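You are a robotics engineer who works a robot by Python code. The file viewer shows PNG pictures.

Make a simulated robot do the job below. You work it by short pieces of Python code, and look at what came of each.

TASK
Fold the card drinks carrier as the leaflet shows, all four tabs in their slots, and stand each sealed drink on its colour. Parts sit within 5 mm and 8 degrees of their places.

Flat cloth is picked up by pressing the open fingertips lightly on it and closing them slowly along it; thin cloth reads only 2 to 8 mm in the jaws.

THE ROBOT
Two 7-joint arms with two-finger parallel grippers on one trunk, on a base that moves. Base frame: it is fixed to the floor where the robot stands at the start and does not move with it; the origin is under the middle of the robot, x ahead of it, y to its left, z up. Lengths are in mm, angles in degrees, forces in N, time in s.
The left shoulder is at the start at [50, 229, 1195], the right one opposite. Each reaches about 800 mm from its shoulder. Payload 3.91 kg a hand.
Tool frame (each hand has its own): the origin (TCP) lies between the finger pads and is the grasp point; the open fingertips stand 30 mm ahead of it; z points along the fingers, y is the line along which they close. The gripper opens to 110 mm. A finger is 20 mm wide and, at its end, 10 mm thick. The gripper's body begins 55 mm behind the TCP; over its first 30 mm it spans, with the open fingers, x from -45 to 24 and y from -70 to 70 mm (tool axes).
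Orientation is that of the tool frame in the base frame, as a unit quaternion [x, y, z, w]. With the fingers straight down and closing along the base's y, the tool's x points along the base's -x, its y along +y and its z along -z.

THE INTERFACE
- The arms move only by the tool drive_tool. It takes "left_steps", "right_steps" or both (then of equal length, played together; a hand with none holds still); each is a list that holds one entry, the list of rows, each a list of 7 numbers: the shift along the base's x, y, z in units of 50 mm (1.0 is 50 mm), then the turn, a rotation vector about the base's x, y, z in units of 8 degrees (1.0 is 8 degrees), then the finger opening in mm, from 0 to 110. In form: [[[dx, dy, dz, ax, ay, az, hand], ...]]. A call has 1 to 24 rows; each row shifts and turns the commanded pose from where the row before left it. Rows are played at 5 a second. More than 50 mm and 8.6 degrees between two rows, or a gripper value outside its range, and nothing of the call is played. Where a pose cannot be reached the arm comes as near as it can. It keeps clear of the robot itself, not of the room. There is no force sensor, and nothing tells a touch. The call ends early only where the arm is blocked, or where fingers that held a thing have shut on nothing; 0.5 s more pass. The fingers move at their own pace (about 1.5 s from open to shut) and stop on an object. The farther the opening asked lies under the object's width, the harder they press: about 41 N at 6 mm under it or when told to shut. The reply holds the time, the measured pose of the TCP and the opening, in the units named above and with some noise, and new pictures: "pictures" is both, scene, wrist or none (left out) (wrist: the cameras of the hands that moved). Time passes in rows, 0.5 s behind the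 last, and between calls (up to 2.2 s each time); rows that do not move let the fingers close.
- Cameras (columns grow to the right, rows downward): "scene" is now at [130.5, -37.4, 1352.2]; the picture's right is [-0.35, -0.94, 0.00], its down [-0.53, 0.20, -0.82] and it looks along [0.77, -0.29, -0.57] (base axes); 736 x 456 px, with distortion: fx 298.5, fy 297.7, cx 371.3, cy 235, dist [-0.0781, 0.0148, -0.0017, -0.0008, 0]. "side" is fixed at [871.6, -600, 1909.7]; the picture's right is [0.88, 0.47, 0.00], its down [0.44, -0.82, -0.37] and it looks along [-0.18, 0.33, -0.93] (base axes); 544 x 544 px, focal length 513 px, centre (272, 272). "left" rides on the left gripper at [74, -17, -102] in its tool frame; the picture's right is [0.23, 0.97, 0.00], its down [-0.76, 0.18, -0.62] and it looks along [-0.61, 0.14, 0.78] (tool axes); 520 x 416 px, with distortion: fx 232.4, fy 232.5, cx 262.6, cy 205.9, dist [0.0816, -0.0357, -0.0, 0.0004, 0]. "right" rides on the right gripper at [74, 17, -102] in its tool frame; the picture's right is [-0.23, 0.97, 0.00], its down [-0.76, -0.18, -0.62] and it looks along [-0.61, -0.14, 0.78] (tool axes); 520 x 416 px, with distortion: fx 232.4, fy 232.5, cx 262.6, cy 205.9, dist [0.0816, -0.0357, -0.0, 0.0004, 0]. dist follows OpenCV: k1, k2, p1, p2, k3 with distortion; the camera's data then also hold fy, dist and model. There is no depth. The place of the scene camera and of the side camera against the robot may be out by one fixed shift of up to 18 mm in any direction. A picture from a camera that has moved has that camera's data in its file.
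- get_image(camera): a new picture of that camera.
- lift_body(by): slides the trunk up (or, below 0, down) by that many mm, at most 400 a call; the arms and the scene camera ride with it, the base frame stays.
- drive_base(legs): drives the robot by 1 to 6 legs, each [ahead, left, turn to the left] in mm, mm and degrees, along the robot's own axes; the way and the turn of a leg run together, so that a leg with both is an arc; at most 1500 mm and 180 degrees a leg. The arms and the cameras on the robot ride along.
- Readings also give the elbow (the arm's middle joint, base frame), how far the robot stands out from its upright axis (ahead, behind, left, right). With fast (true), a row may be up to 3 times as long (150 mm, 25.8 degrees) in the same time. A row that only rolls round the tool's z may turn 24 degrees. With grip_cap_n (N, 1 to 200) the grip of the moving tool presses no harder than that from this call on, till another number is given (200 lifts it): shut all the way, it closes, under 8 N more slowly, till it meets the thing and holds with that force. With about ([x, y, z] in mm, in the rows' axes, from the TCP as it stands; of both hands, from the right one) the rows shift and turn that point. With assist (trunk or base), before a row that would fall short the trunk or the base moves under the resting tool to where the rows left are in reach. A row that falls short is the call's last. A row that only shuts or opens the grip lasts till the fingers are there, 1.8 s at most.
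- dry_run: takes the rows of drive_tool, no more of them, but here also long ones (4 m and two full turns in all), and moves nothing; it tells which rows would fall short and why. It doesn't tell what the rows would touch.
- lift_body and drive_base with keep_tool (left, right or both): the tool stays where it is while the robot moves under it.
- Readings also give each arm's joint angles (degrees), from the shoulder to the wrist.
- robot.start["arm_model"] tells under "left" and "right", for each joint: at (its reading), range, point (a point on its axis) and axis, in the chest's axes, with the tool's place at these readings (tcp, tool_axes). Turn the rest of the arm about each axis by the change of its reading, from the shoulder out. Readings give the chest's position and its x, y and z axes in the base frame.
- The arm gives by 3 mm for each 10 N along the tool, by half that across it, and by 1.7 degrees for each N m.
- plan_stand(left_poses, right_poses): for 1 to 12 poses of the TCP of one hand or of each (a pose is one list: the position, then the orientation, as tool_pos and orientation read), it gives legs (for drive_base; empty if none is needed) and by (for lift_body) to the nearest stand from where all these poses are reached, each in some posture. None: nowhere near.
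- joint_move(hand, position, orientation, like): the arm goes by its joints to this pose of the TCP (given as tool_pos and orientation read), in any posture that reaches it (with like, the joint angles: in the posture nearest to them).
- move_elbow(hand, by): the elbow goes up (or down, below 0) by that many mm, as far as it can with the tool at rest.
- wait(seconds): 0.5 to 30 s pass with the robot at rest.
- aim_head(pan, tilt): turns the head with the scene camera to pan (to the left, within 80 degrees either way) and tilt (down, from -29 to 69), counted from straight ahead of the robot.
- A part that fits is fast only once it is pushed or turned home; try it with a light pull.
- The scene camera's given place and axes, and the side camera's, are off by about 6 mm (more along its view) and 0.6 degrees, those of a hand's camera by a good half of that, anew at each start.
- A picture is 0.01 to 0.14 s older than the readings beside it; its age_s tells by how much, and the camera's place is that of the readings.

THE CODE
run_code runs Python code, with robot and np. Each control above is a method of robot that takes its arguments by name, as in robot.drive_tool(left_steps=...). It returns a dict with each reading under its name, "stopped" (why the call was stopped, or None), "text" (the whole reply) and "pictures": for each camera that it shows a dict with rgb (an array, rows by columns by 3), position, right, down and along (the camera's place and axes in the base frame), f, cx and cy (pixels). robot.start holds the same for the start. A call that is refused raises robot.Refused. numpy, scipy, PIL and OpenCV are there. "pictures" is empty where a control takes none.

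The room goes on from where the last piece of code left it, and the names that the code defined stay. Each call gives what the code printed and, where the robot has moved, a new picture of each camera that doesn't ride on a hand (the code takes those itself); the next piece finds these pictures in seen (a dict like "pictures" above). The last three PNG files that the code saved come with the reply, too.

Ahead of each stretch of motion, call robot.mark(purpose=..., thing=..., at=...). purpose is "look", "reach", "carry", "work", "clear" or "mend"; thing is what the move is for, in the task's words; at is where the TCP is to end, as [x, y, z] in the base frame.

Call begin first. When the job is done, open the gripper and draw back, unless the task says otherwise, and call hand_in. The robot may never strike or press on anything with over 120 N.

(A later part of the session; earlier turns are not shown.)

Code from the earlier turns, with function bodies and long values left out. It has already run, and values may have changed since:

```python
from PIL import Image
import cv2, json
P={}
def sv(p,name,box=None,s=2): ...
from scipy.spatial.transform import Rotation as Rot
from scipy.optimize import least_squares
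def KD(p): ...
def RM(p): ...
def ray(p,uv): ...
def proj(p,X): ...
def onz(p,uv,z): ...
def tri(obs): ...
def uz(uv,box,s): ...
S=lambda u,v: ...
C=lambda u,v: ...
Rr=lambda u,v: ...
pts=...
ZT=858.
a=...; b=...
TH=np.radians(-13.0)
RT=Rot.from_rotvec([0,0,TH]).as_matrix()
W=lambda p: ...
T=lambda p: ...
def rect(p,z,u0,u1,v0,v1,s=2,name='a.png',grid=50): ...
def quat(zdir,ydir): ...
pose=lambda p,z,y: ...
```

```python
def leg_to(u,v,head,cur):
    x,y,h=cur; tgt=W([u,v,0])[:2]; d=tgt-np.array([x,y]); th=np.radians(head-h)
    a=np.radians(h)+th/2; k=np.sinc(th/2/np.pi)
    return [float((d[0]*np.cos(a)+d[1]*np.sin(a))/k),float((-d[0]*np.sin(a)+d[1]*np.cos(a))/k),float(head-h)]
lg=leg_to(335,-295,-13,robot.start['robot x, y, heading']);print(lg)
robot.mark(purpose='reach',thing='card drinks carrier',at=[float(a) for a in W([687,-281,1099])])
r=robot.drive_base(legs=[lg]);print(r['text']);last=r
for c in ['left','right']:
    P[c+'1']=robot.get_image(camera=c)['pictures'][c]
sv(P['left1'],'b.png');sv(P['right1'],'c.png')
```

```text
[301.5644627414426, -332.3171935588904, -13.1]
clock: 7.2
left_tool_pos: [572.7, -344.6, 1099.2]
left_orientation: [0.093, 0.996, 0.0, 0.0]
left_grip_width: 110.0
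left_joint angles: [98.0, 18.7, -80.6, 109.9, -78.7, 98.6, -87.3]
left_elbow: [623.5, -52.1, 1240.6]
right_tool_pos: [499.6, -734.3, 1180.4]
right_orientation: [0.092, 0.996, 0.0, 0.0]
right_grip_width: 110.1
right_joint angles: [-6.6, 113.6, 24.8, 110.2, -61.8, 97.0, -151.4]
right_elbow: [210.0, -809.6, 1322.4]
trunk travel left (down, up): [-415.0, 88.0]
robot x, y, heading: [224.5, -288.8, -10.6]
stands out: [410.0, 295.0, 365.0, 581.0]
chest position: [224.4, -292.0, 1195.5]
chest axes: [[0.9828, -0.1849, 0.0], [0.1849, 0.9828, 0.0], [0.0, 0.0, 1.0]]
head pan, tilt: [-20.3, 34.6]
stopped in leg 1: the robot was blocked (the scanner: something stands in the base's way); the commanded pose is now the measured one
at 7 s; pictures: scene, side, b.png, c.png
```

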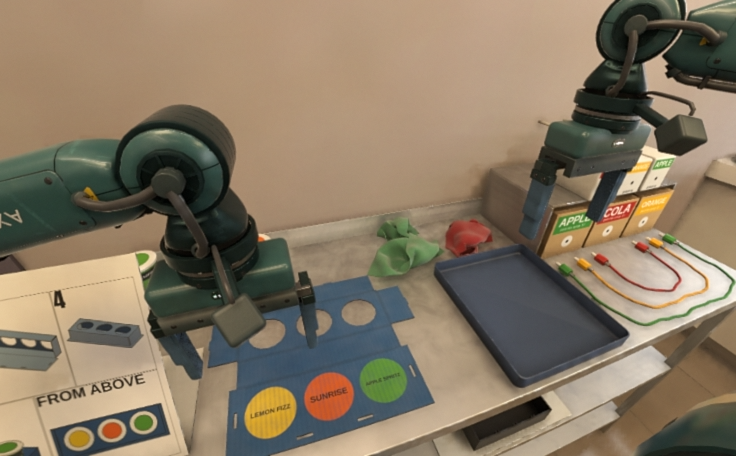

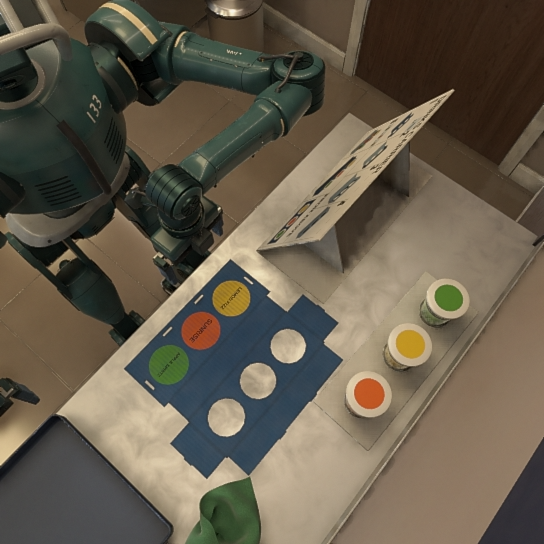

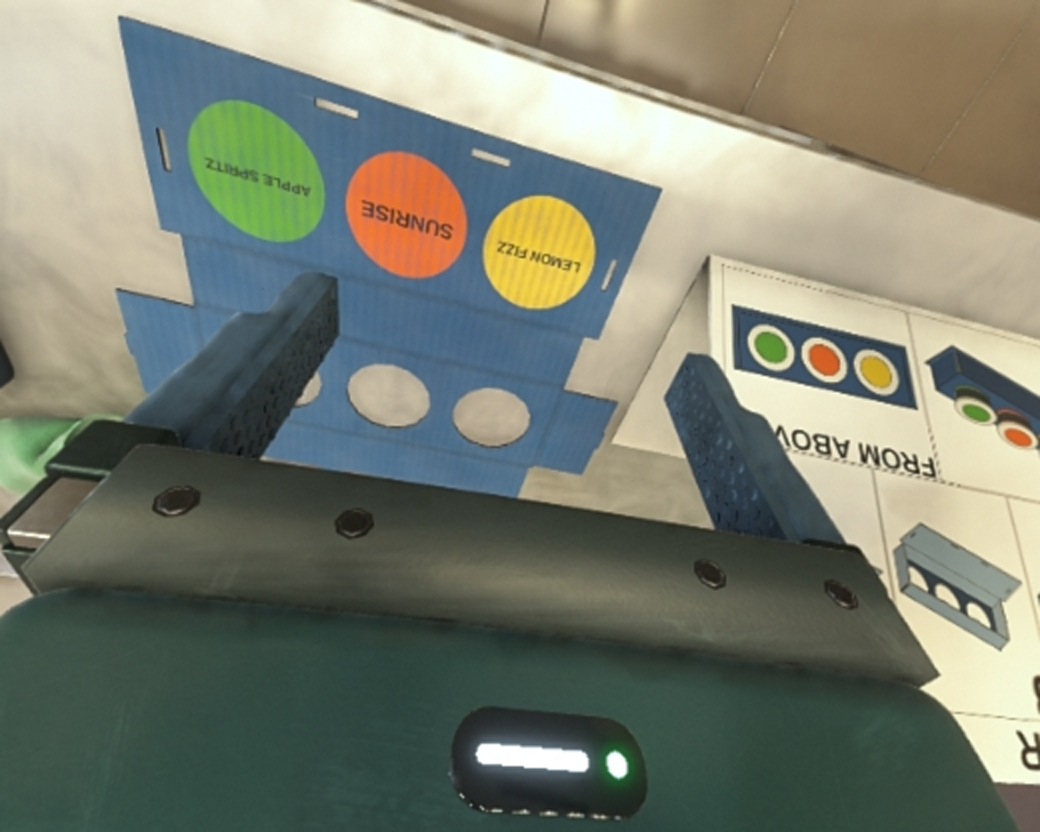

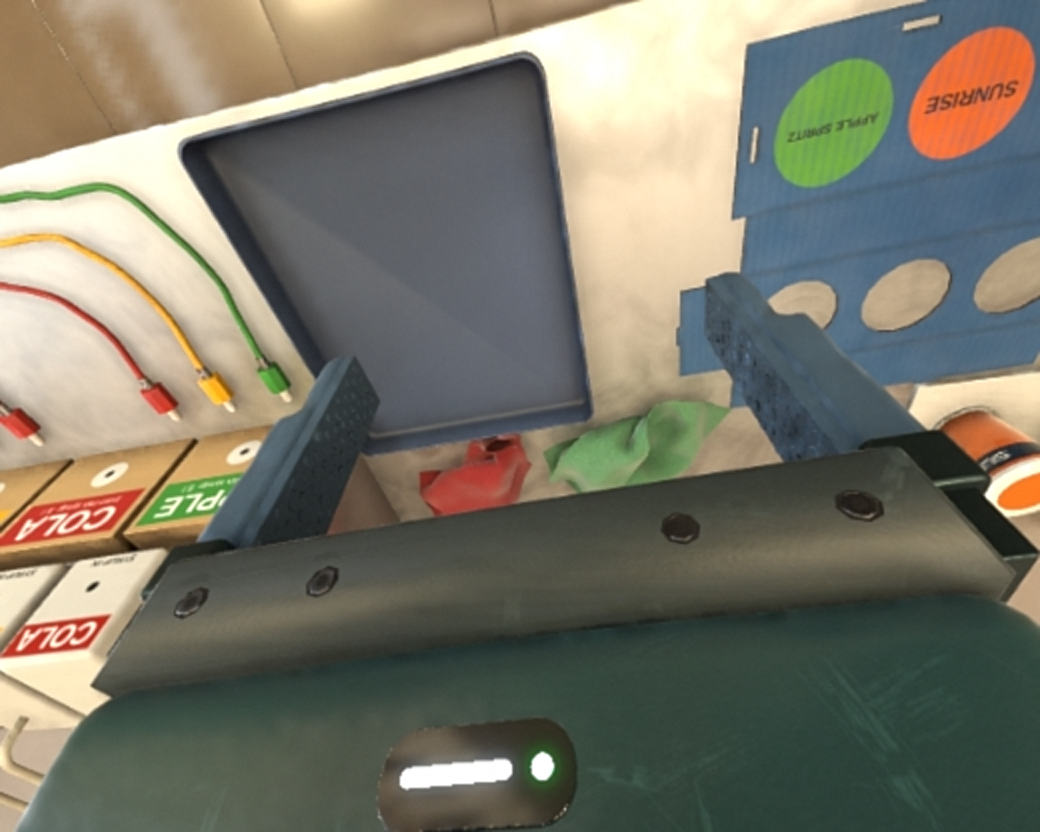

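```python
P['scene1']=seen['scene']
robot.mark(purpose='look',thing='leaflet',at=[float(a) for a in last['left_tool_pos']])
r=robot.aim_head(pan=22,tilt=48);last=r
P['scene2']=r['pictures']['scene']
sv(P['scene2'],'a.png',None,2)
print(T([224.5,-288.8,0]))
```

```text
[ 283.7 -230.9    0. ]
at 9 s; pictures: scene, side, a.png
```

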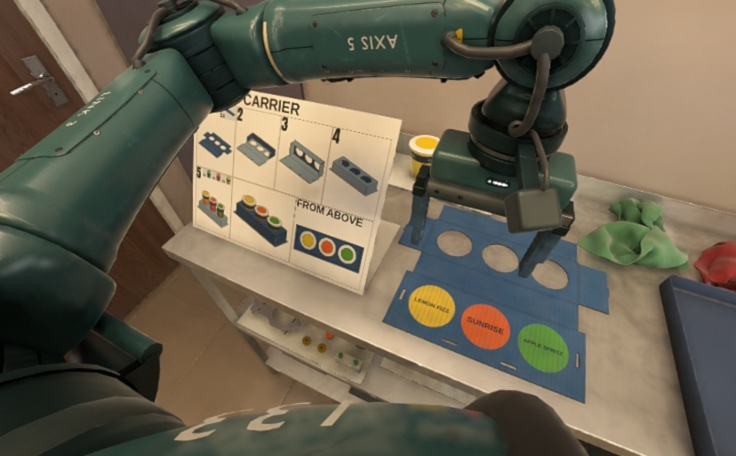

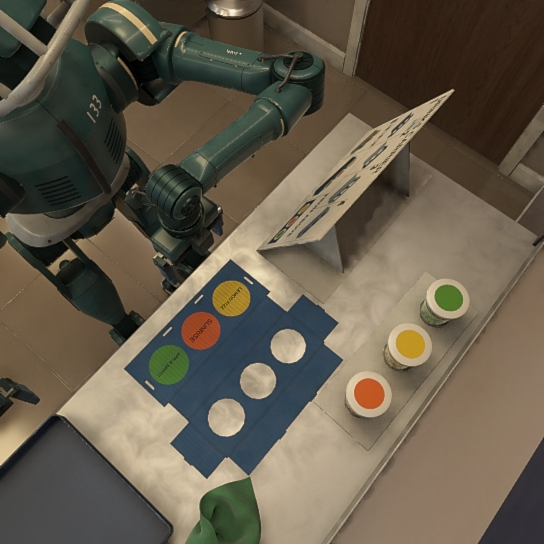

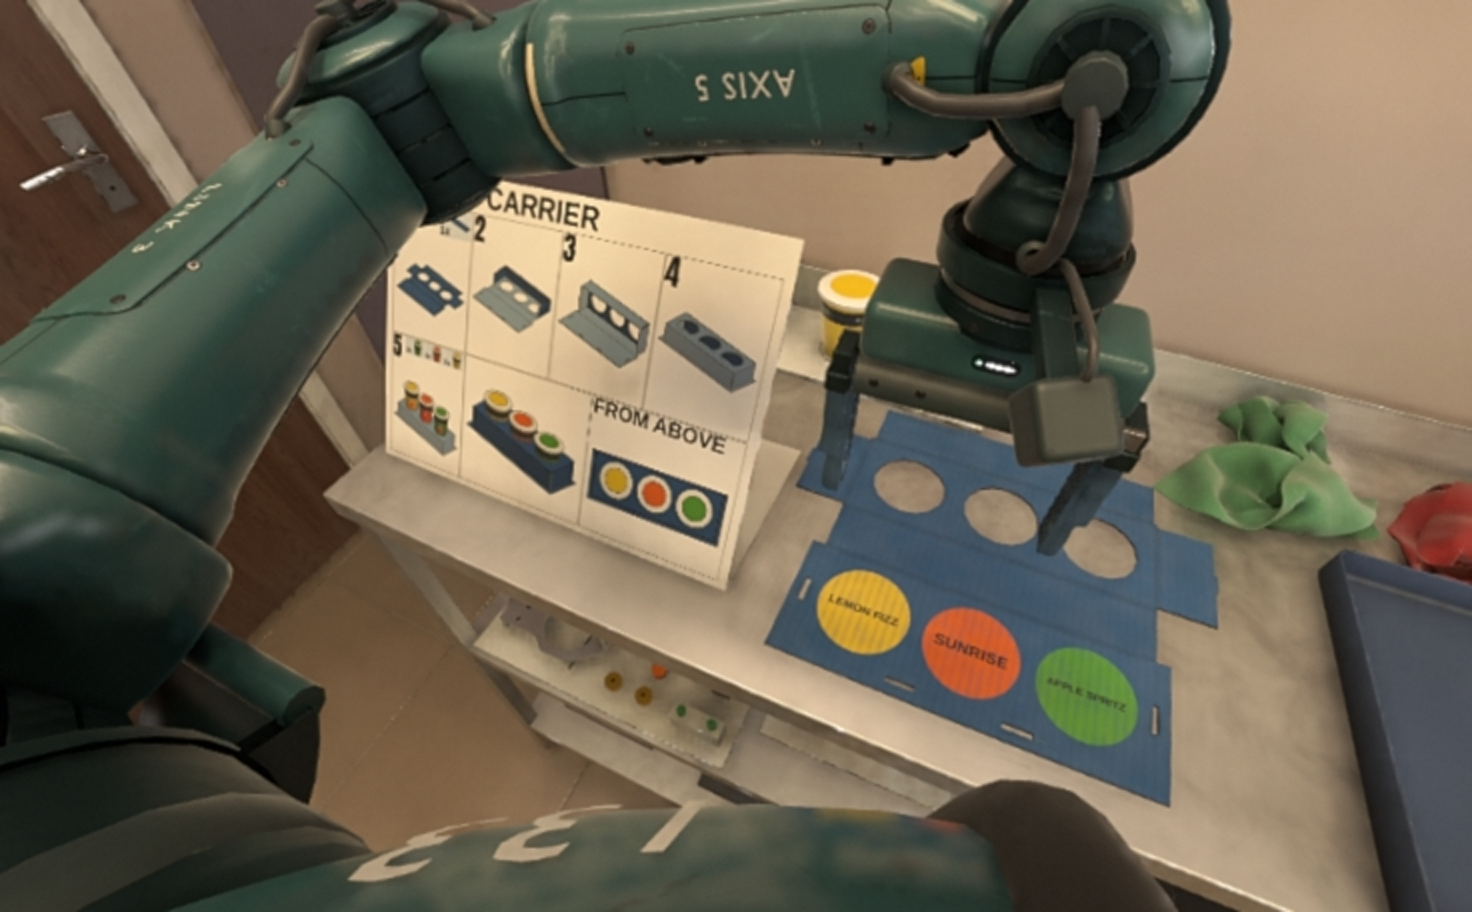

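```python
def shot(c,n=4):
    ps=[robot.get_image(camera=c)['pictures'][c] for i in range(n)]
    p=dict(ps[0]);p['rgb']=np.mean([q['rgb'].astype(float) for q in ps],0).round().astype('u1')
    for k in ('position','right','down','along'): p[k]=np.mean([q[k] for q in ps],0)
    p['sd']=np.std([q['position'] for q in ps],0)
    return p
P['scene2']=shot('scene',6);P['left1']=shot('left',6);P['right1']=shot('right',6);P['side1']=shot('side',6)
for k in ('scene2','left1','right1'): print(P[k]['position'],P[k]['sd'])
sv(P['scene2'],'a.png',(185,85,410,300),6)
sv(P['left1'],'b.png',(40,0,360,260),4)
sv(P['right1'],'c.png',(320,0,520,270),5)
print(robot.get_image(camera='left')['text'])
```

```text
[ 345.8 -278.6 1328.4] [0. 0. 0.]
[ 497.4 -348.5 1201.6] [0. 0. 0.]
[ 429.  -704.1 1282.5] [0. 0. 0.]
taken
at 9 s; pictures: a.png, b.png, c.png
```

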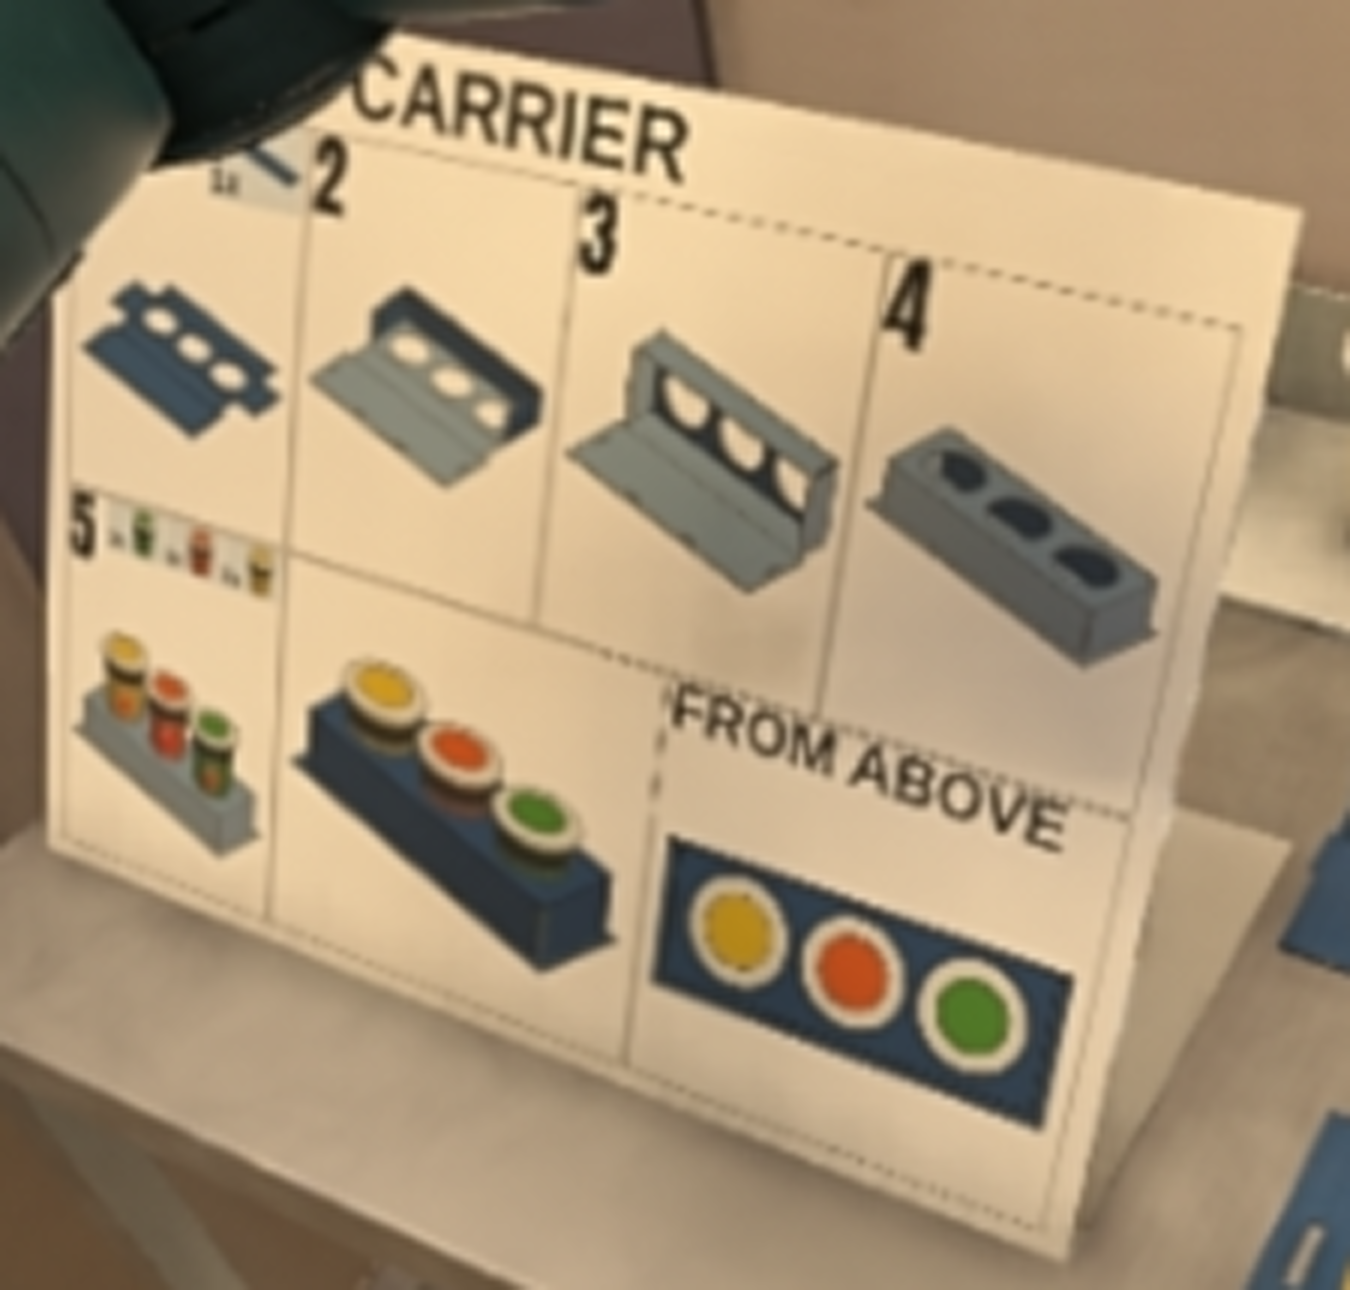

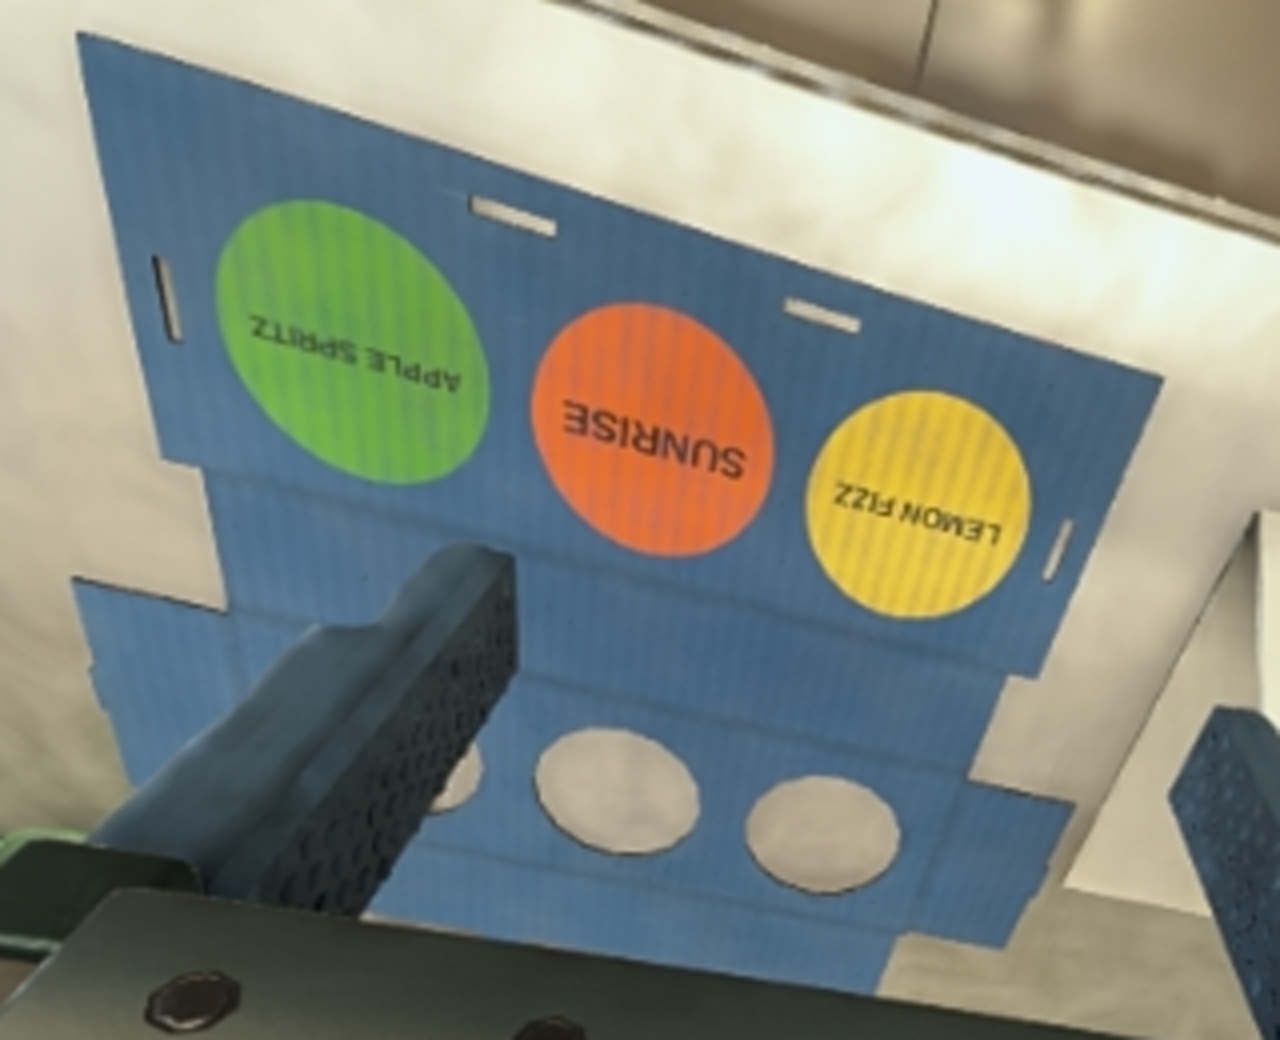

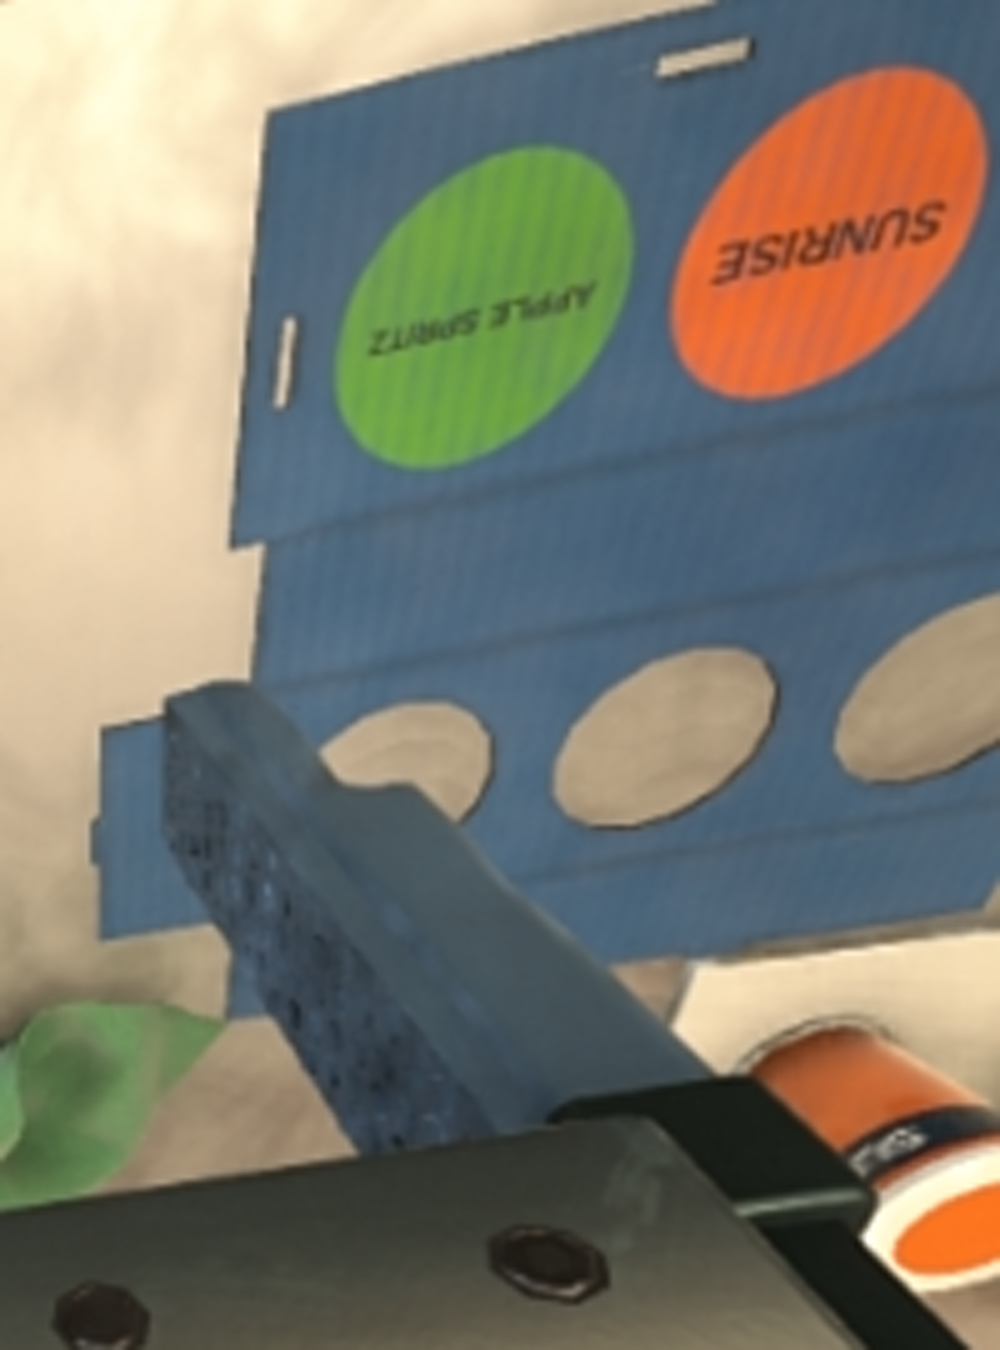

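```python
from scipy.ndimage import map_coordinates, gaussian_filter1d
CAL={c:np.zeros(6) for c in ('scene','side','left','right')}
for k in P: P[k]['cam']=[c for c in CAL if k.startswith(c)][0]
def cal(p,c=None,extra=None):
    c=CAL[p['cam']] if c is None else c
    if extra is not None: c=c+extra
    R=RM(p);q=dict(p);q['position']=p['position']+R.T@c[:3]
    R2=Rot.from_rotvec(np.radians(c[3:])).as_matrix().T@R
    q['right'],q['down'],q['along']=R2; return q
_shot=shot
def shot(c,n=3):
    p=_shot(c,n);p['cam']=c;return p
G=dict(Db=117.,Wb=162.,H=56.,D=104.,Wd=150.,Wf=146.5,Hf=53.,We=49.,He=53.,pitch=95.,rh=37.,rd=41.5,ad=-53.)
def seg(p,q,n):
    t=np.linspace(.1,.9,n)[:,None];p=np.array(p,float);q=np.array(q,float)
    return p+t*(q-p),np.tile((q-p)/np.linalg.norm(q-p),(n,1))
def circ(c,r,n,s=1):
    t=np.arange(n)*2*np.pi/n
    return np.stack([c[0]+r*np.cos(t),c[1]+r*np.sin(t)],1),s*np.stack([-np.sin(t),np.cos(t)],1)
def outline(g):
    # counter-clockwise (blue to the left of the tangent), with panel names
    ac=g['H']+g['D']/2;a3=g['H']+g['D'];o=[]
    o.append(('base',)+seg((-g['Db'],g['Wb']),(-g['Db'],-g['Wb']),24))
    o.append(('front',)+seg((a3+g['Hf'],-35),(a3+g['Hf'],35),5))
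    for s in (-1,1):
        e='endR' if s<0 else 'endL'
        L=[('base',(-g['Db'],g['Wb']),(0,g['Wb']),10),('back',(0,g['Wd']),(g['H'],g['Wd']),5),
           (e,(ac-g['We'],g['Wd']),(ac-g['We'],g['Wd']+g['He']),5),(e,(ac-g['We'],g['Wd']+g['He']),(ac-11,g['Wd']+g['He']),4),
           (e,(ac+11,g['Wd']+g['He']),(ac+g['We'],g['Wd']+g['He']),4),(e,(ac+g['We'],g['Wd']+g['He']),(ac+g['We'],g['Wd']),5),
           ('front',(a3,g['Wf']),(a3+g['Hf'],g['Wf']),5),('front',(a3+g['Hf'],g['Wf']),(a3+g['Hf'],60),6)]
        for nm,p,q,n in L:
            X,Tn=seg((p[0],s*p[1]),(q[0],s*q[1]),n);o.append((nm,X,-s*Tn))
    for i in (-1,0,1):
        o.append(('deck',)+circ((ac,i*g['pitch']),g['rh'],23,-1));o.append(('base',)+circ((g['ad'],i*g['pitch']),g['rd'],23,-1))
    return sum([[x[0]]*len(x[1]) for x in o],[]),np.vstack([x[1] for x in o]),np.vstack([x[2] for x in o])
def B2W(X,bp):
    return W(np.array(X,float)@Rot.from_rotvec([0,0,np.radians(bp[3])]).as_matrix().T+bp[:3])
def flatpts(g,bp):
    nm,X,Tn=outline(g);z=np.zeros((len(X),1))
    return B2W(np.hstack([X,z]),bp),B2W(np.hstack([X+Tn,z]),bp)
def find_edges(p,X,X2,rng=5):
    q=proj(p,X);t=proj(p,X2)-q;t/=np.linalg.norm(t,axis=1)[:,None];n=np.stack([-t[:,1],t[:,0]],1) # out of the blue
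    s=np.arange(-rng-3,rng+3.01,.25);pp=q[:,None]+s[None,:,None]*n[:,None]
    im=p['rgb'].astype(float);h,w=im.shape[:2]
    ch=[map_coordinates(im[...,k],[pp[...,1],pp[...,0]],order=1) for k in range(3)]
    f=ch[0]*.6+ch[1]*.4
    gr=gaussian_filter1d(f,3,axis=1,order=1);gr[:,:12]=0;gr[:,-12:]=0
    i=np.clip(gr.argmax(1),12,len(s)-13);k=np.arange(len(q))
    blue=(ch[2][k,i-10]>ch[0][k,i-10]*1.12)&(ch[2][k,i-10]>ch[1][k,i-10]);oth=ch[2][k,i+10]<ch[0][k,i+10]
    ok=blue&oth&(gr[k,i]>1.2)&(pp[...,0].min(1)>1)&(pp[...,1].min(1)>1)&(pp[...,0].max(1)<w-2)&(pp[...,1].max(1)<h-2)
    Xc=(X-p['position'])@RM(p).T; ok&=(Xc[:,2]>0)&(np.hypot(Xc[:,0],Xc[:,1])<1.7*Xc[:,2])
    return ok,q+s[i][:,None]*n,n
BP=np.array([730.,-271.,858.,0.2])
gk=list(G);cams=list(CAL)
def bundle(views,rngs=(8,4,2,2)):
    global BP,G
    EX={v:np.zeros(6) for v in views};bias=np.zeros(4)
    for rng in rngs:
        X,X2=flatpts(G,BP);obs={v:find_edges(cal(P[v],extra=EX[v]),X,X2,rng) for v in views}
        def unpack(x):
            return x[:4],dict(zip(gk,x[4:17])),dict(zip(cams,x[17:41].reshape(4,6))),x[41:45],dict(zip(views,x[45:].reshape(-1,6)))
        def res(x):
            bp,g,C_,bi,ex=unpack(x);X,_=flatpts(g,bp);o=[]
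            for v in views:
                ok,q,n=obs[v];e=((proj(cal(P[v],C_[P[v]['cam']],ex[v]),X)-q)*n).sum(1)[ok]+bi[cams.index(P[v]['cam'])]
                e=e/.35;o.append(np.sign(e)*np.sqrt(np.log1p(e*e)));o.append(ex[v]/np.array([.5,.5,.5,.08,.08,.08]))
            for c in cams: o.append(C_[c]/(np.array([8,8,10,.4,.4,.4]) if c in('scene','side') else np.array([2,2,2.5,.22,.22,.22])))
            o.append(bi/.3)
            return np.concatenate(o)
        x0=np.concatenate([BP,[G[k] for k in gk],np.ravel([CAL[c] for c in cams]),bias,np.ravel([EX[v] for v in views])])
        s=least_squares(res,x0,max_nfev=25,x_scale='jac')
        BP,G,C_,bias,EX=unpack(s.x);CAL.update(C_)
        print(rng,round(s.cost,1),{v:int(obs[v][0].sum()) for v in views})
    print(BP,np.sqrt(np.diag(np.linalg.inv(s.jac.T@s.jac)))[:4],{k:round(v,1) for k,v in G.items()},bias)
    for c in cams: print(c,np.round(CAL[c],2).tolist())
bundle(['scene','side1','left','right','scene1','scene2','left1','right1'])
def over(p,X,name,box=None,s=3,col=(255,0,0)):
    im=p['rgb'];box=box or (0,0,im.shape[1],im.shape[0])
    im=cv2.resize(im[box[1]:box[3],box[0]:box[2]],None,fx=s,fy=s,interpolation=cv2.INTER_CUBIC)
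    for q in proj(p,X):
        if np.abs(q).max()<3000: cv2.circle(im,(int(round((q[0]-box[0]+.5)*s-.5)),int(round((q[1]-box[1]+.5)*s-.5))),1,col,-1)
    Image.fromarray(im).save(name)
X,_=flatpts(G,BP)
over(cal(P['left1']),X,'a.png',(40,0,360,260),3);over(cal(P['scene2']),X,'b.png',(370,190,630,410),4)
```

```text
8 392.8 {'scene': 235, 'side1': 254, 'left': 31, 'right': 172, 'scene1': 208, 'scene2': 226, 'left1': 209, 'right1': 125}
4 306.8 {'scene': 243, 'side1': 254, 'left': 26, 'right': 171, 'scene1': 214, 'scene2': 237, 'left1': 213, 'right1': 135}
2 300.4 {'scene': 243, 'side1': 249, 'left': 28, 'right': 167, 'scene1': 210, 'scene2': 231, 'left1': 209, 'right1': 139}
2 293.2 {'scene': 243, 'side1': 249, 'left': 28, 'right': 167, 'scene1': 211, 'scene2': 232, 'left1': 211, 'right1': 140}
[ 710.8 -272.9  857.9    0.3] [535.4   2.9   1.6   0.1] {'Db': np.float64(94.5), 'Wb': np.float64(162.2), 'H': np.float64(91.4), 'D': np.float64(78.4), 'Wd': np.float64(150.1), 'Wf': np.float64(147.1), 'Hf': np.float64(67.0), 'We': np.float64(49.7), 'He': np.float64(53.5), 'pitch': np.float64(95.5), 'rh': np.float64(36.5), 'rd': np.float64(41.9), 'ad': np.float64(-29.4)} [ 0.4 -0.   0.4  0.4]
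scene [-0.73, -2.24, 2.95, 0.29, -0.6, -0.45]
side [-3.21, 1.35, -3.02, -0.17, 0.08, -0.01]
left [6.41, -2.13, 0.81, -0.39, 0.13, -0.13]
right [3.24, -1.99, 0.94, -0.19, 0.08, 0.24]
at 9 s; pictures: a.png, b.png
```

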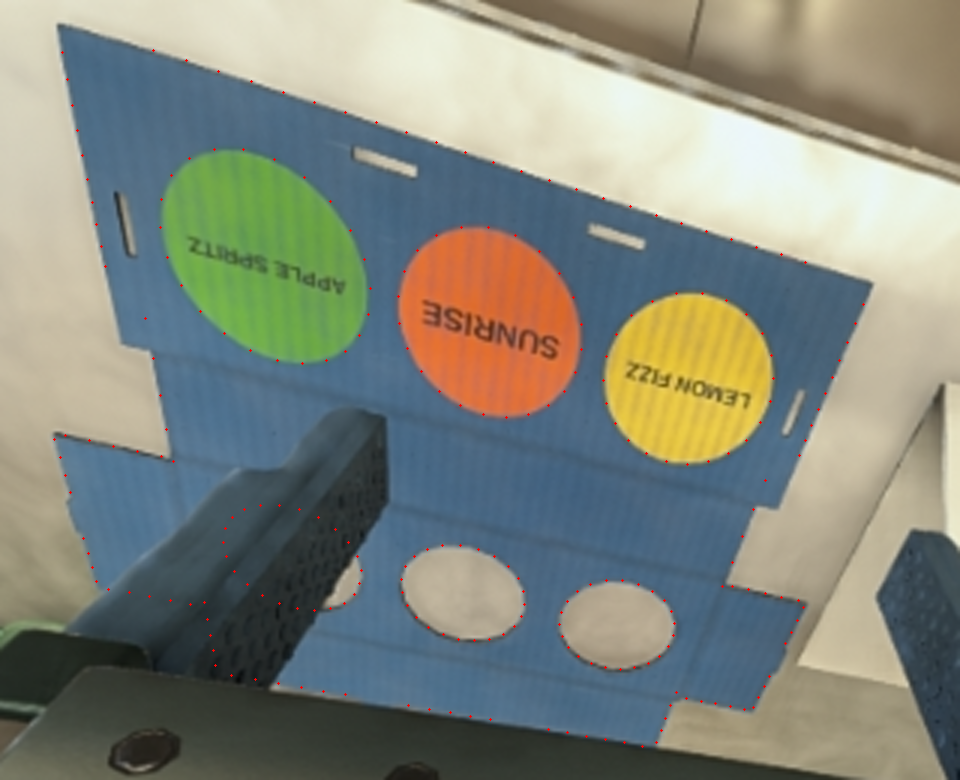

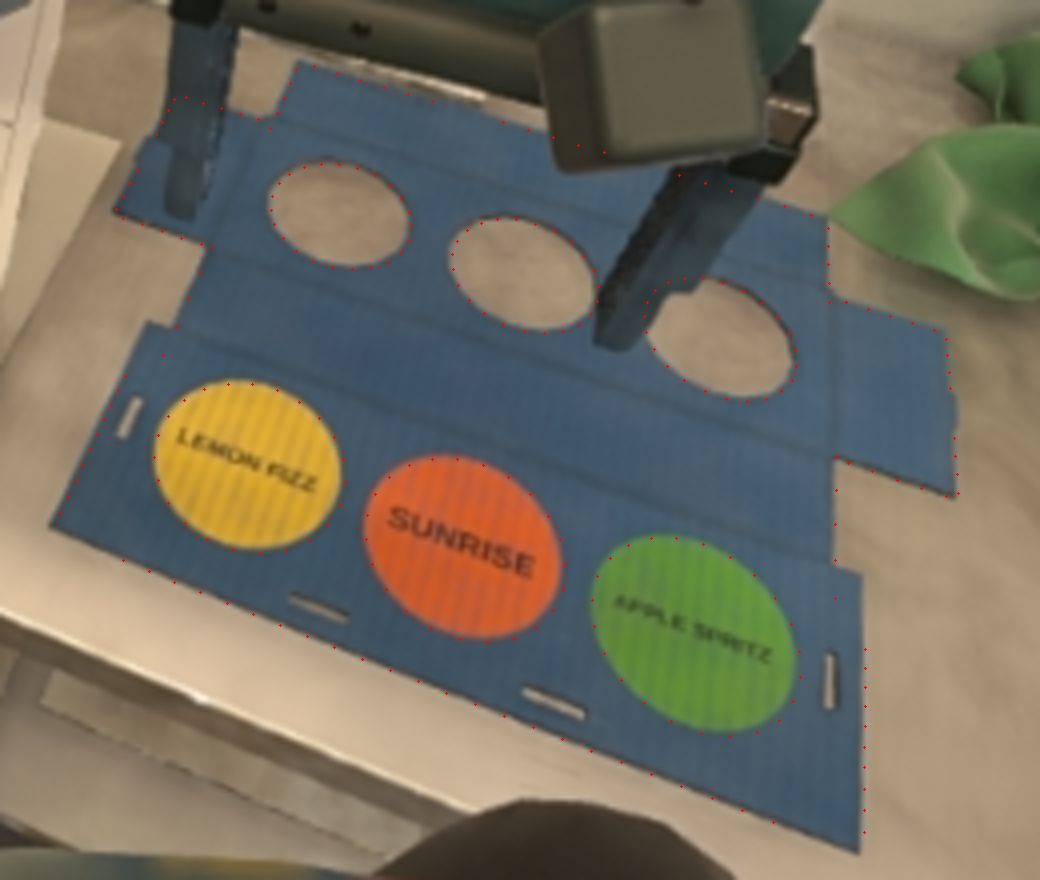

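```python
G.update(Db=117.8,H=54.6,D=105.4,Hf=53.5,ad=-52.7);BP[0]=734.1
from scipy.spatial.transform import Slerp
from scipy.interpolate import PchipInterpolator
RTr=Rot.from_matrix(RT)
def meas(h,r=None):
    r=r or last
    return T(r[h+'_tool_pos']),RTr.inv()*Rot.from_quat(r[h+'_orientation']),float(r[h+'_grip_width'])
def t2w(h,X,r=None):
    p,R,g=meas(h,r);return W(p+R.apply(X))
for h,nm in (('left','a.png'),('right','b.png')):
    X=t2w(h,[[x,s*y,z] for x in(-10,10) for y in (55,65) for s in(-1,1) for z in (30,0)])
    p=P[h+'1'];box=(130,110,420,260);s=5
    im=cv2.resize(p['rgb'][box[1]:box[3],box[0]:box[2]],None,fx=s,fy=s,interpolation=cv2.INTER_CUBIC)
    for pp,col in ((p,(255,0,0)),(cal(p),(0,255,0))):
        for q in proj(pp,X): cv2.circle(im,(int((q[0]-box[0]+.5)*s),int((q[1]-box[1]+.5)*s)),3,col,-1)
    Image.fromarray(im).save(nm)
    print(meas(h)[0],meas(h)[1].inv().apply(T(p['position'])-meas(h)[0]))
X=t2w('left',[[x,s*y,z] for x in(-10,10) for y in (55,65) for s in(-1,1) for z in (30,)])
over(cal(P['scene2']),X,'c.png',(390,200,570,300),8)
print(last['text'])
```

```text
[ 635.5 -206.9 1099.2] [  73.2  -17.9 -102.4]
[ 652.  -603.1 1180.4] [  74.9   16.8 -102.1]
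clock: 8.7
left_tool_pos: [572.7, -344.6, 1099.2]
left_orientation: [0.094, 0.996, 0.0, 0.0]
left_grip_width: 110.0
left_joint angles: [98.0, 18.7, -80.6, 109.9, -78.7, 98.6, -87.3]
left_elbow: [623.5, -52.1, 1240.6]
right_tool_pos: [499.6, -734.3, 1180.4]
right_orientation: [0.092, 0.996, 0.0, 0.0]
right_grip_width: 110.1
right_joint angles: [-6.6, 113.6, 24.8, 110.2, -61.8, 97.0, -151.4]
right_elbow: [210.0, -809.6, 1322.4]
trunk travel left (down, up): [-415.0, 88.0]
robot x, y, heading: [224.5, -288.8, -10.6]
stands out: [410.0, 295.0, 365.0, 581.0]
chest position: [224.4, -292.0, 1195.5]
chest axes: [[0.9828, -0.1849, 0.0], [0.1849, 0.9828, 0.0], [0.0, 0.0, 1.0]]
head pan, tilt: [22.1, 48.0]
at 9 s; pictures: a.png, b.png, c.png
```

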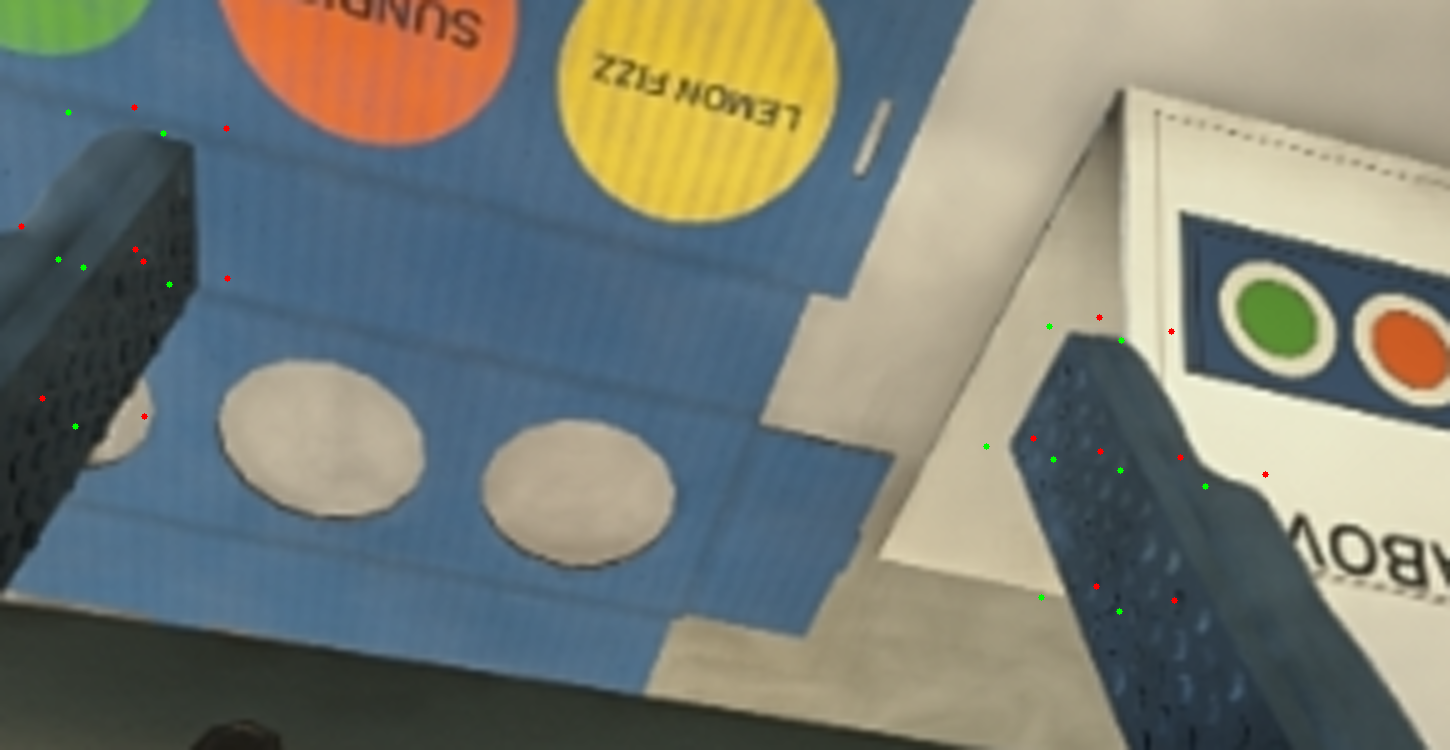

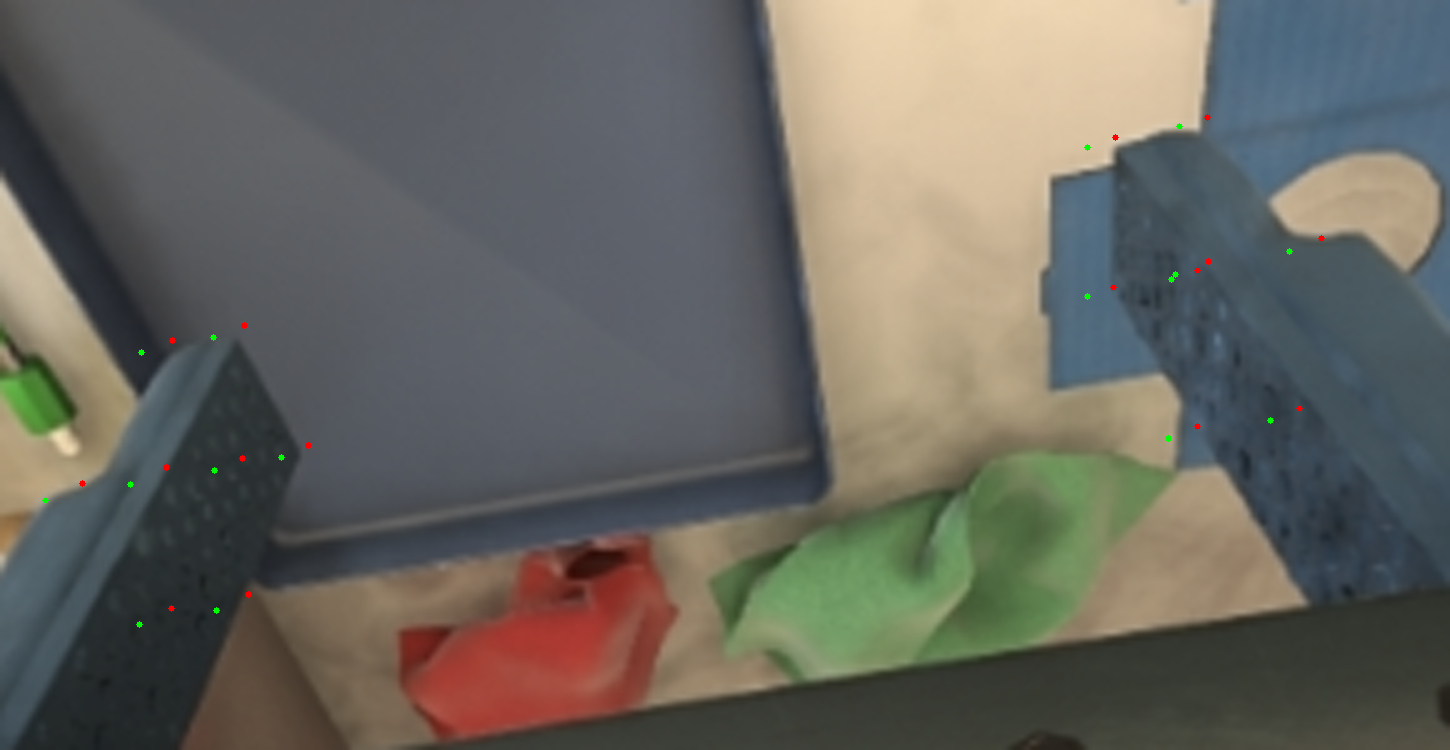

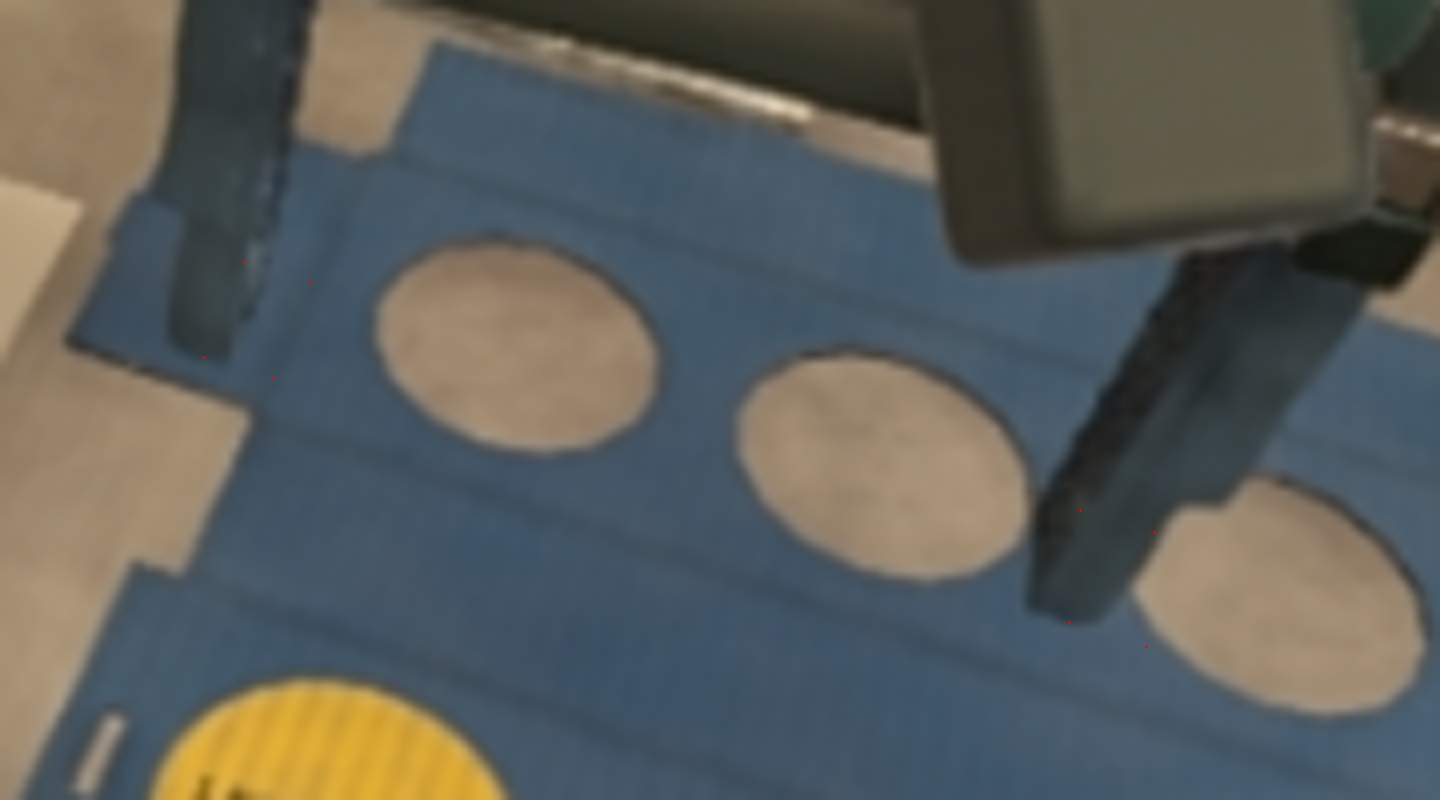

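```python
TC={}
for h,s in (('left',-1),('right',1)):
    q=dict(P[h]);q['position']=np.array([74.,17.*s,-102.]);q['right']=np.array([-.2276*s,.9737,0]);q['down']=np.array([-.7615,-.178*s,-.6232]);q['along']=np.array([-.607,-.1417*s,.7821]);TC[h]=q
Z=lambda u,v:uz((u,v),(130,110),5)
FP=[]
for h,uvs in (('left',[(191,143),(197,287),(1072,333),(1010,444)]),('right',[(238,337),(302,453),(1115,150),(1113,290)])):
    FP.append((TC[h],np.array([[9.5,-55,30],[-9.5,-55,30],[9.5,55,30],[-9.5,55,30]]),np.array([Z(*q) for q in uvs]),.4))
FP.append((P['scene2'],t2w('left',[[9.5,55,30],[9.5,-55,30]]),np.array([uz(q,(390,200),8) for q in [(229,361),(1027,607)]]),.7))
gk=['Db','Wb','H','Wd','Wf','Hf','We','He','pitch','rh','rd']
BIAS=np.zeros(4)
def bundle(views,rngs=(3,2)):
    global BP,G,BIAS
    EX={v:np.zeros(6) for v in views};ng=len(gk)
    for rng in rngs:
        X,X2=flatpts(G,BP);obs={v:find_edges(cal(P[v],extra=EX[v]),X,X2,rng) for v in views}
        def unpack(x):
            y=x[4+ng:];return x[:4],{**G,**dict(zip(gk,x[4:4+ng]))},dict(zip(cams,y[:24].reshape(4,6))),y[24:28],dict(zip(views,y[28:].reshape(-1,6)))
        def res(x):
            bp,g,C_,bi,ex=unpack(x);X,_=flatpts(g,bp);o=[]
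            for v in views:
                ok,q,n=obs[v];e=((proj(cal(P[v],C_[P[v]['cam']],ex[v]),X)-q)*n).sum(1)[ok]+bi[cams.index(P[v]['cam'])]
                e=e/.35;o.append(np.sign(e)*np.sqrt(np.log1p(e*e))*.6);o.append(ex[v]/np.array([.7,.7,.7,.08,.08,.08]))
            for c in cams: o.append(C_[c]/(np.array([8,8,10,.4,.4,.4]) if c in('scene','side') else np.array([2,2,2.5,.22,.22,.22])))
            for p,Xf,uv,sg in FP: o.append((proj(cal(p,C_[p['cam']]),Xf)-uv).ravel()/sg)
            o.append(bi/.3)
            return np.concatenate(o)
        x0=np.concatenate([BP,[G[k] for k in gk],np.ravel([CAL[c] for c in cams]),BIAS,np.ravel([EX[v] for v in views])])
        s=least_squares(res,x0,max_nfev=30,x_scale='jac')
        BP,G,C_,BIAS,EX=unpack(s.x);CAL.update(C_)
        print(rng,round(s.cost,1),{v:int(obs[v][0].sum()) for v in views})
    print(np.round(BP,2).tolist(),np.sqrt(np.diag(np.linalg.inv(s.jac.T@s.jac)))[:4],{k:round(float(v),1) for k,v in G.items()},BIAS)
    for c in cams: print(c,np.round(CAL[c],2).tolist())
    print({v:np.round(EX[v],1).tolist() for v in views})
VIEWS=['scene','side1','left','right','scene1','scene2','left1','right1']
bundle(VIEWS)
AM=robot.start['arm_model']
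def fk(h,q):
    m=AM[h];R=np.eye(3);t=np.zeros(3);J=[]
    for i in range(7):
        p=np.array(m['point'][i]);J.append(R@p+t)
        a=np.array(m['axis'][i]);Ri=cv2.Rodrigues(a/np.linalg.norm(a)*np.radians(q[i]-m['at'][i]))[0]
        t=t+R@(p-Ri@p);R=R@Ri
    return R@np.array(m['tcp'])+t,R@np.array(m['tool_axes']).T,J
def chest(r=None):
    r=r or last;return T(r['chest position']),RT.T@np.array(r['chest axes']).T
def ik(h,p,R,q0=None,ch=None):
    c,Rc=ch or chest();q0=np.array(last[h+'_joint angles'] if q0 is None else q0,float);lo,hi=np.array(AM[h]['range']).T
    def f(q):
        a,B,J=fk(h,q);return np.concatenate([Rc@a+c-p,200*Rot.from_matrix(Rc@B@R.as_matrix().T).as_rotvec(),.02*(q-q0)])
    s=least_squares(f,np.clip(q0,lo+1,hi-1),bounds=(lo,hi));J=fk(h,s.x)[2]
    return s.x,round(float(np.linalg.norm(s.fun[:6])),1),Rc@J[3]+c,Rc@J[5]+c
R0=Rot.from_quat([0,1,0,0])
def ori(yaw=0,pitch=0,roll=0):
    # yaw about z first; pitch>0: fingers point forward (+u); roll>0: fingers point left (+v)
    return Rot.from_euler('x',roll,degrees=True)*Rot.from_euler('y',-pitch,degrees=True)*Rot.from_euler('z',yaw,degrees=True)*R0
def tcp(tip,R,off=(0,0,30)): return np.array(tip,float)-R.apply(off)
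for h,tip,R in (('left',[835,-273,858],ori(0,30)),('left',[800,-303,858],ori(0,40)),('left',[800,-162,858],ori(0,0)),('right',[871,-303,858],ori(-90)),('right',[805,-465,858],ori(0)),('right',[805,-465,858],ori(-180))):
    print(h,ik(h,tcp(tip,R),R))
```

```text
3 127.5 {'scene': 243, 'side1': 255, 'left': 28, 'right': 171, 'scene1': 219, 'scene2': 238, 'left1': 216, 'right1': 137}
2 127.6 {'scene': 248, 'side1': 255, 'left': 28, 'right': 171, 'scene1': 217, 'scene2': 238, 'left1': 216, 'right1': 144}
[733.3, -277.34, 857.72, 0.16] [0.7 0.5 0.9 0.1] {'Db': 117.8, 'Wb': 162.3, 'H': 54.4, 'D': 105.4, 'Wd': 150.1, 'Wf': 147.2, 'Hf': 53.5, 'We': 49.8, 'He': 53.4, 'pitch': 95.4, 'rh': 36.4, 'rd': 41.8, 'ad': -52.7} [ 0.3 -0.1  0.4  0.3]
scene [3.93, -0.88, 2.57, 0.31, -0.52, -0.34]
side [-4.77, 3.22, -2.86, -0.24, -0.01, 0.13]
left [2.67, -1.52, 0.57, -0.21, 0.07, 0.02]
right [-0.26, -2.01, 0.63, -0.13, -0.03, 0.24]
{'scene': [-0.6, -0.4, 0.4, 0.0, -0.1, 0.0], 'side1': [-0.0, 0.0, -0.0, -0.0, -0.0, 0.0], 'left': [0.2, 0.1, 0.2, -0.0, 0.0, -0.0], 'right': [0.2, -0.2, -0.0, 0.0, 0.0, 0.0], 'scene1': [-0.4, -1.2, 1.2, 0.1, -0.0, -0.0], 'scene2': [-0.2, 0.9, -1.2, -0.1, 0.0, -0.0], 'left1': [-0.0, -1.0, -0.4, 0.0, -0.0, 0.0], 'right1': [0.0, 0.1, 0.3, -0.0, -0.0, 0.0]}
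left (array([  81.9,    1. , -107.2,   76.3, -125.9,   66.4,  -93.4]), 0.0, array([ 631.6,   -4.3, 1145.8]), array([ 725. , -273. , 1048.5]))
left (array([  81.1,   -3.1, -111.7,   84.2, -139.7,   72.3,  -76.9]), 0.0, array([ 629.8,  -26.3, 1140.4]), array([ 658.6, -303. , 1026.5]))
left (array([  79.9,   15.3,  -96.5,   72.9,  -96.7,   78.5, -123.5]), 0.0, array([ 621.3,   71.6, 1140. ]), array([ 800., -162., 1078.]))
right (array([-66. , 147. ,  42.8,  97.6, -73.3,  37.2, -35.8]), 129.3, array([ 600.1, -607.9, 1290.9]), array([ 768.1, -418.9, 1128.1]))
right (array([ -66. ,  147. ,   30.8,   91.8,  -64.5,   43.5, -139.8]), 22.2, array([ 599.6, -610.7, 1287.8]), array([ 784.1, -479.8, 1089.8]))
right (array([ -60. ,  147. ,    9.7,   95.2, -164. ,  -23.9, -172. ]), 190.3, array([ 586.9, -617. , 1309.2]), array([ 751.5, -563.8, 1063.3]))
at 9 s; pictures: none, as the robot has not moved
```

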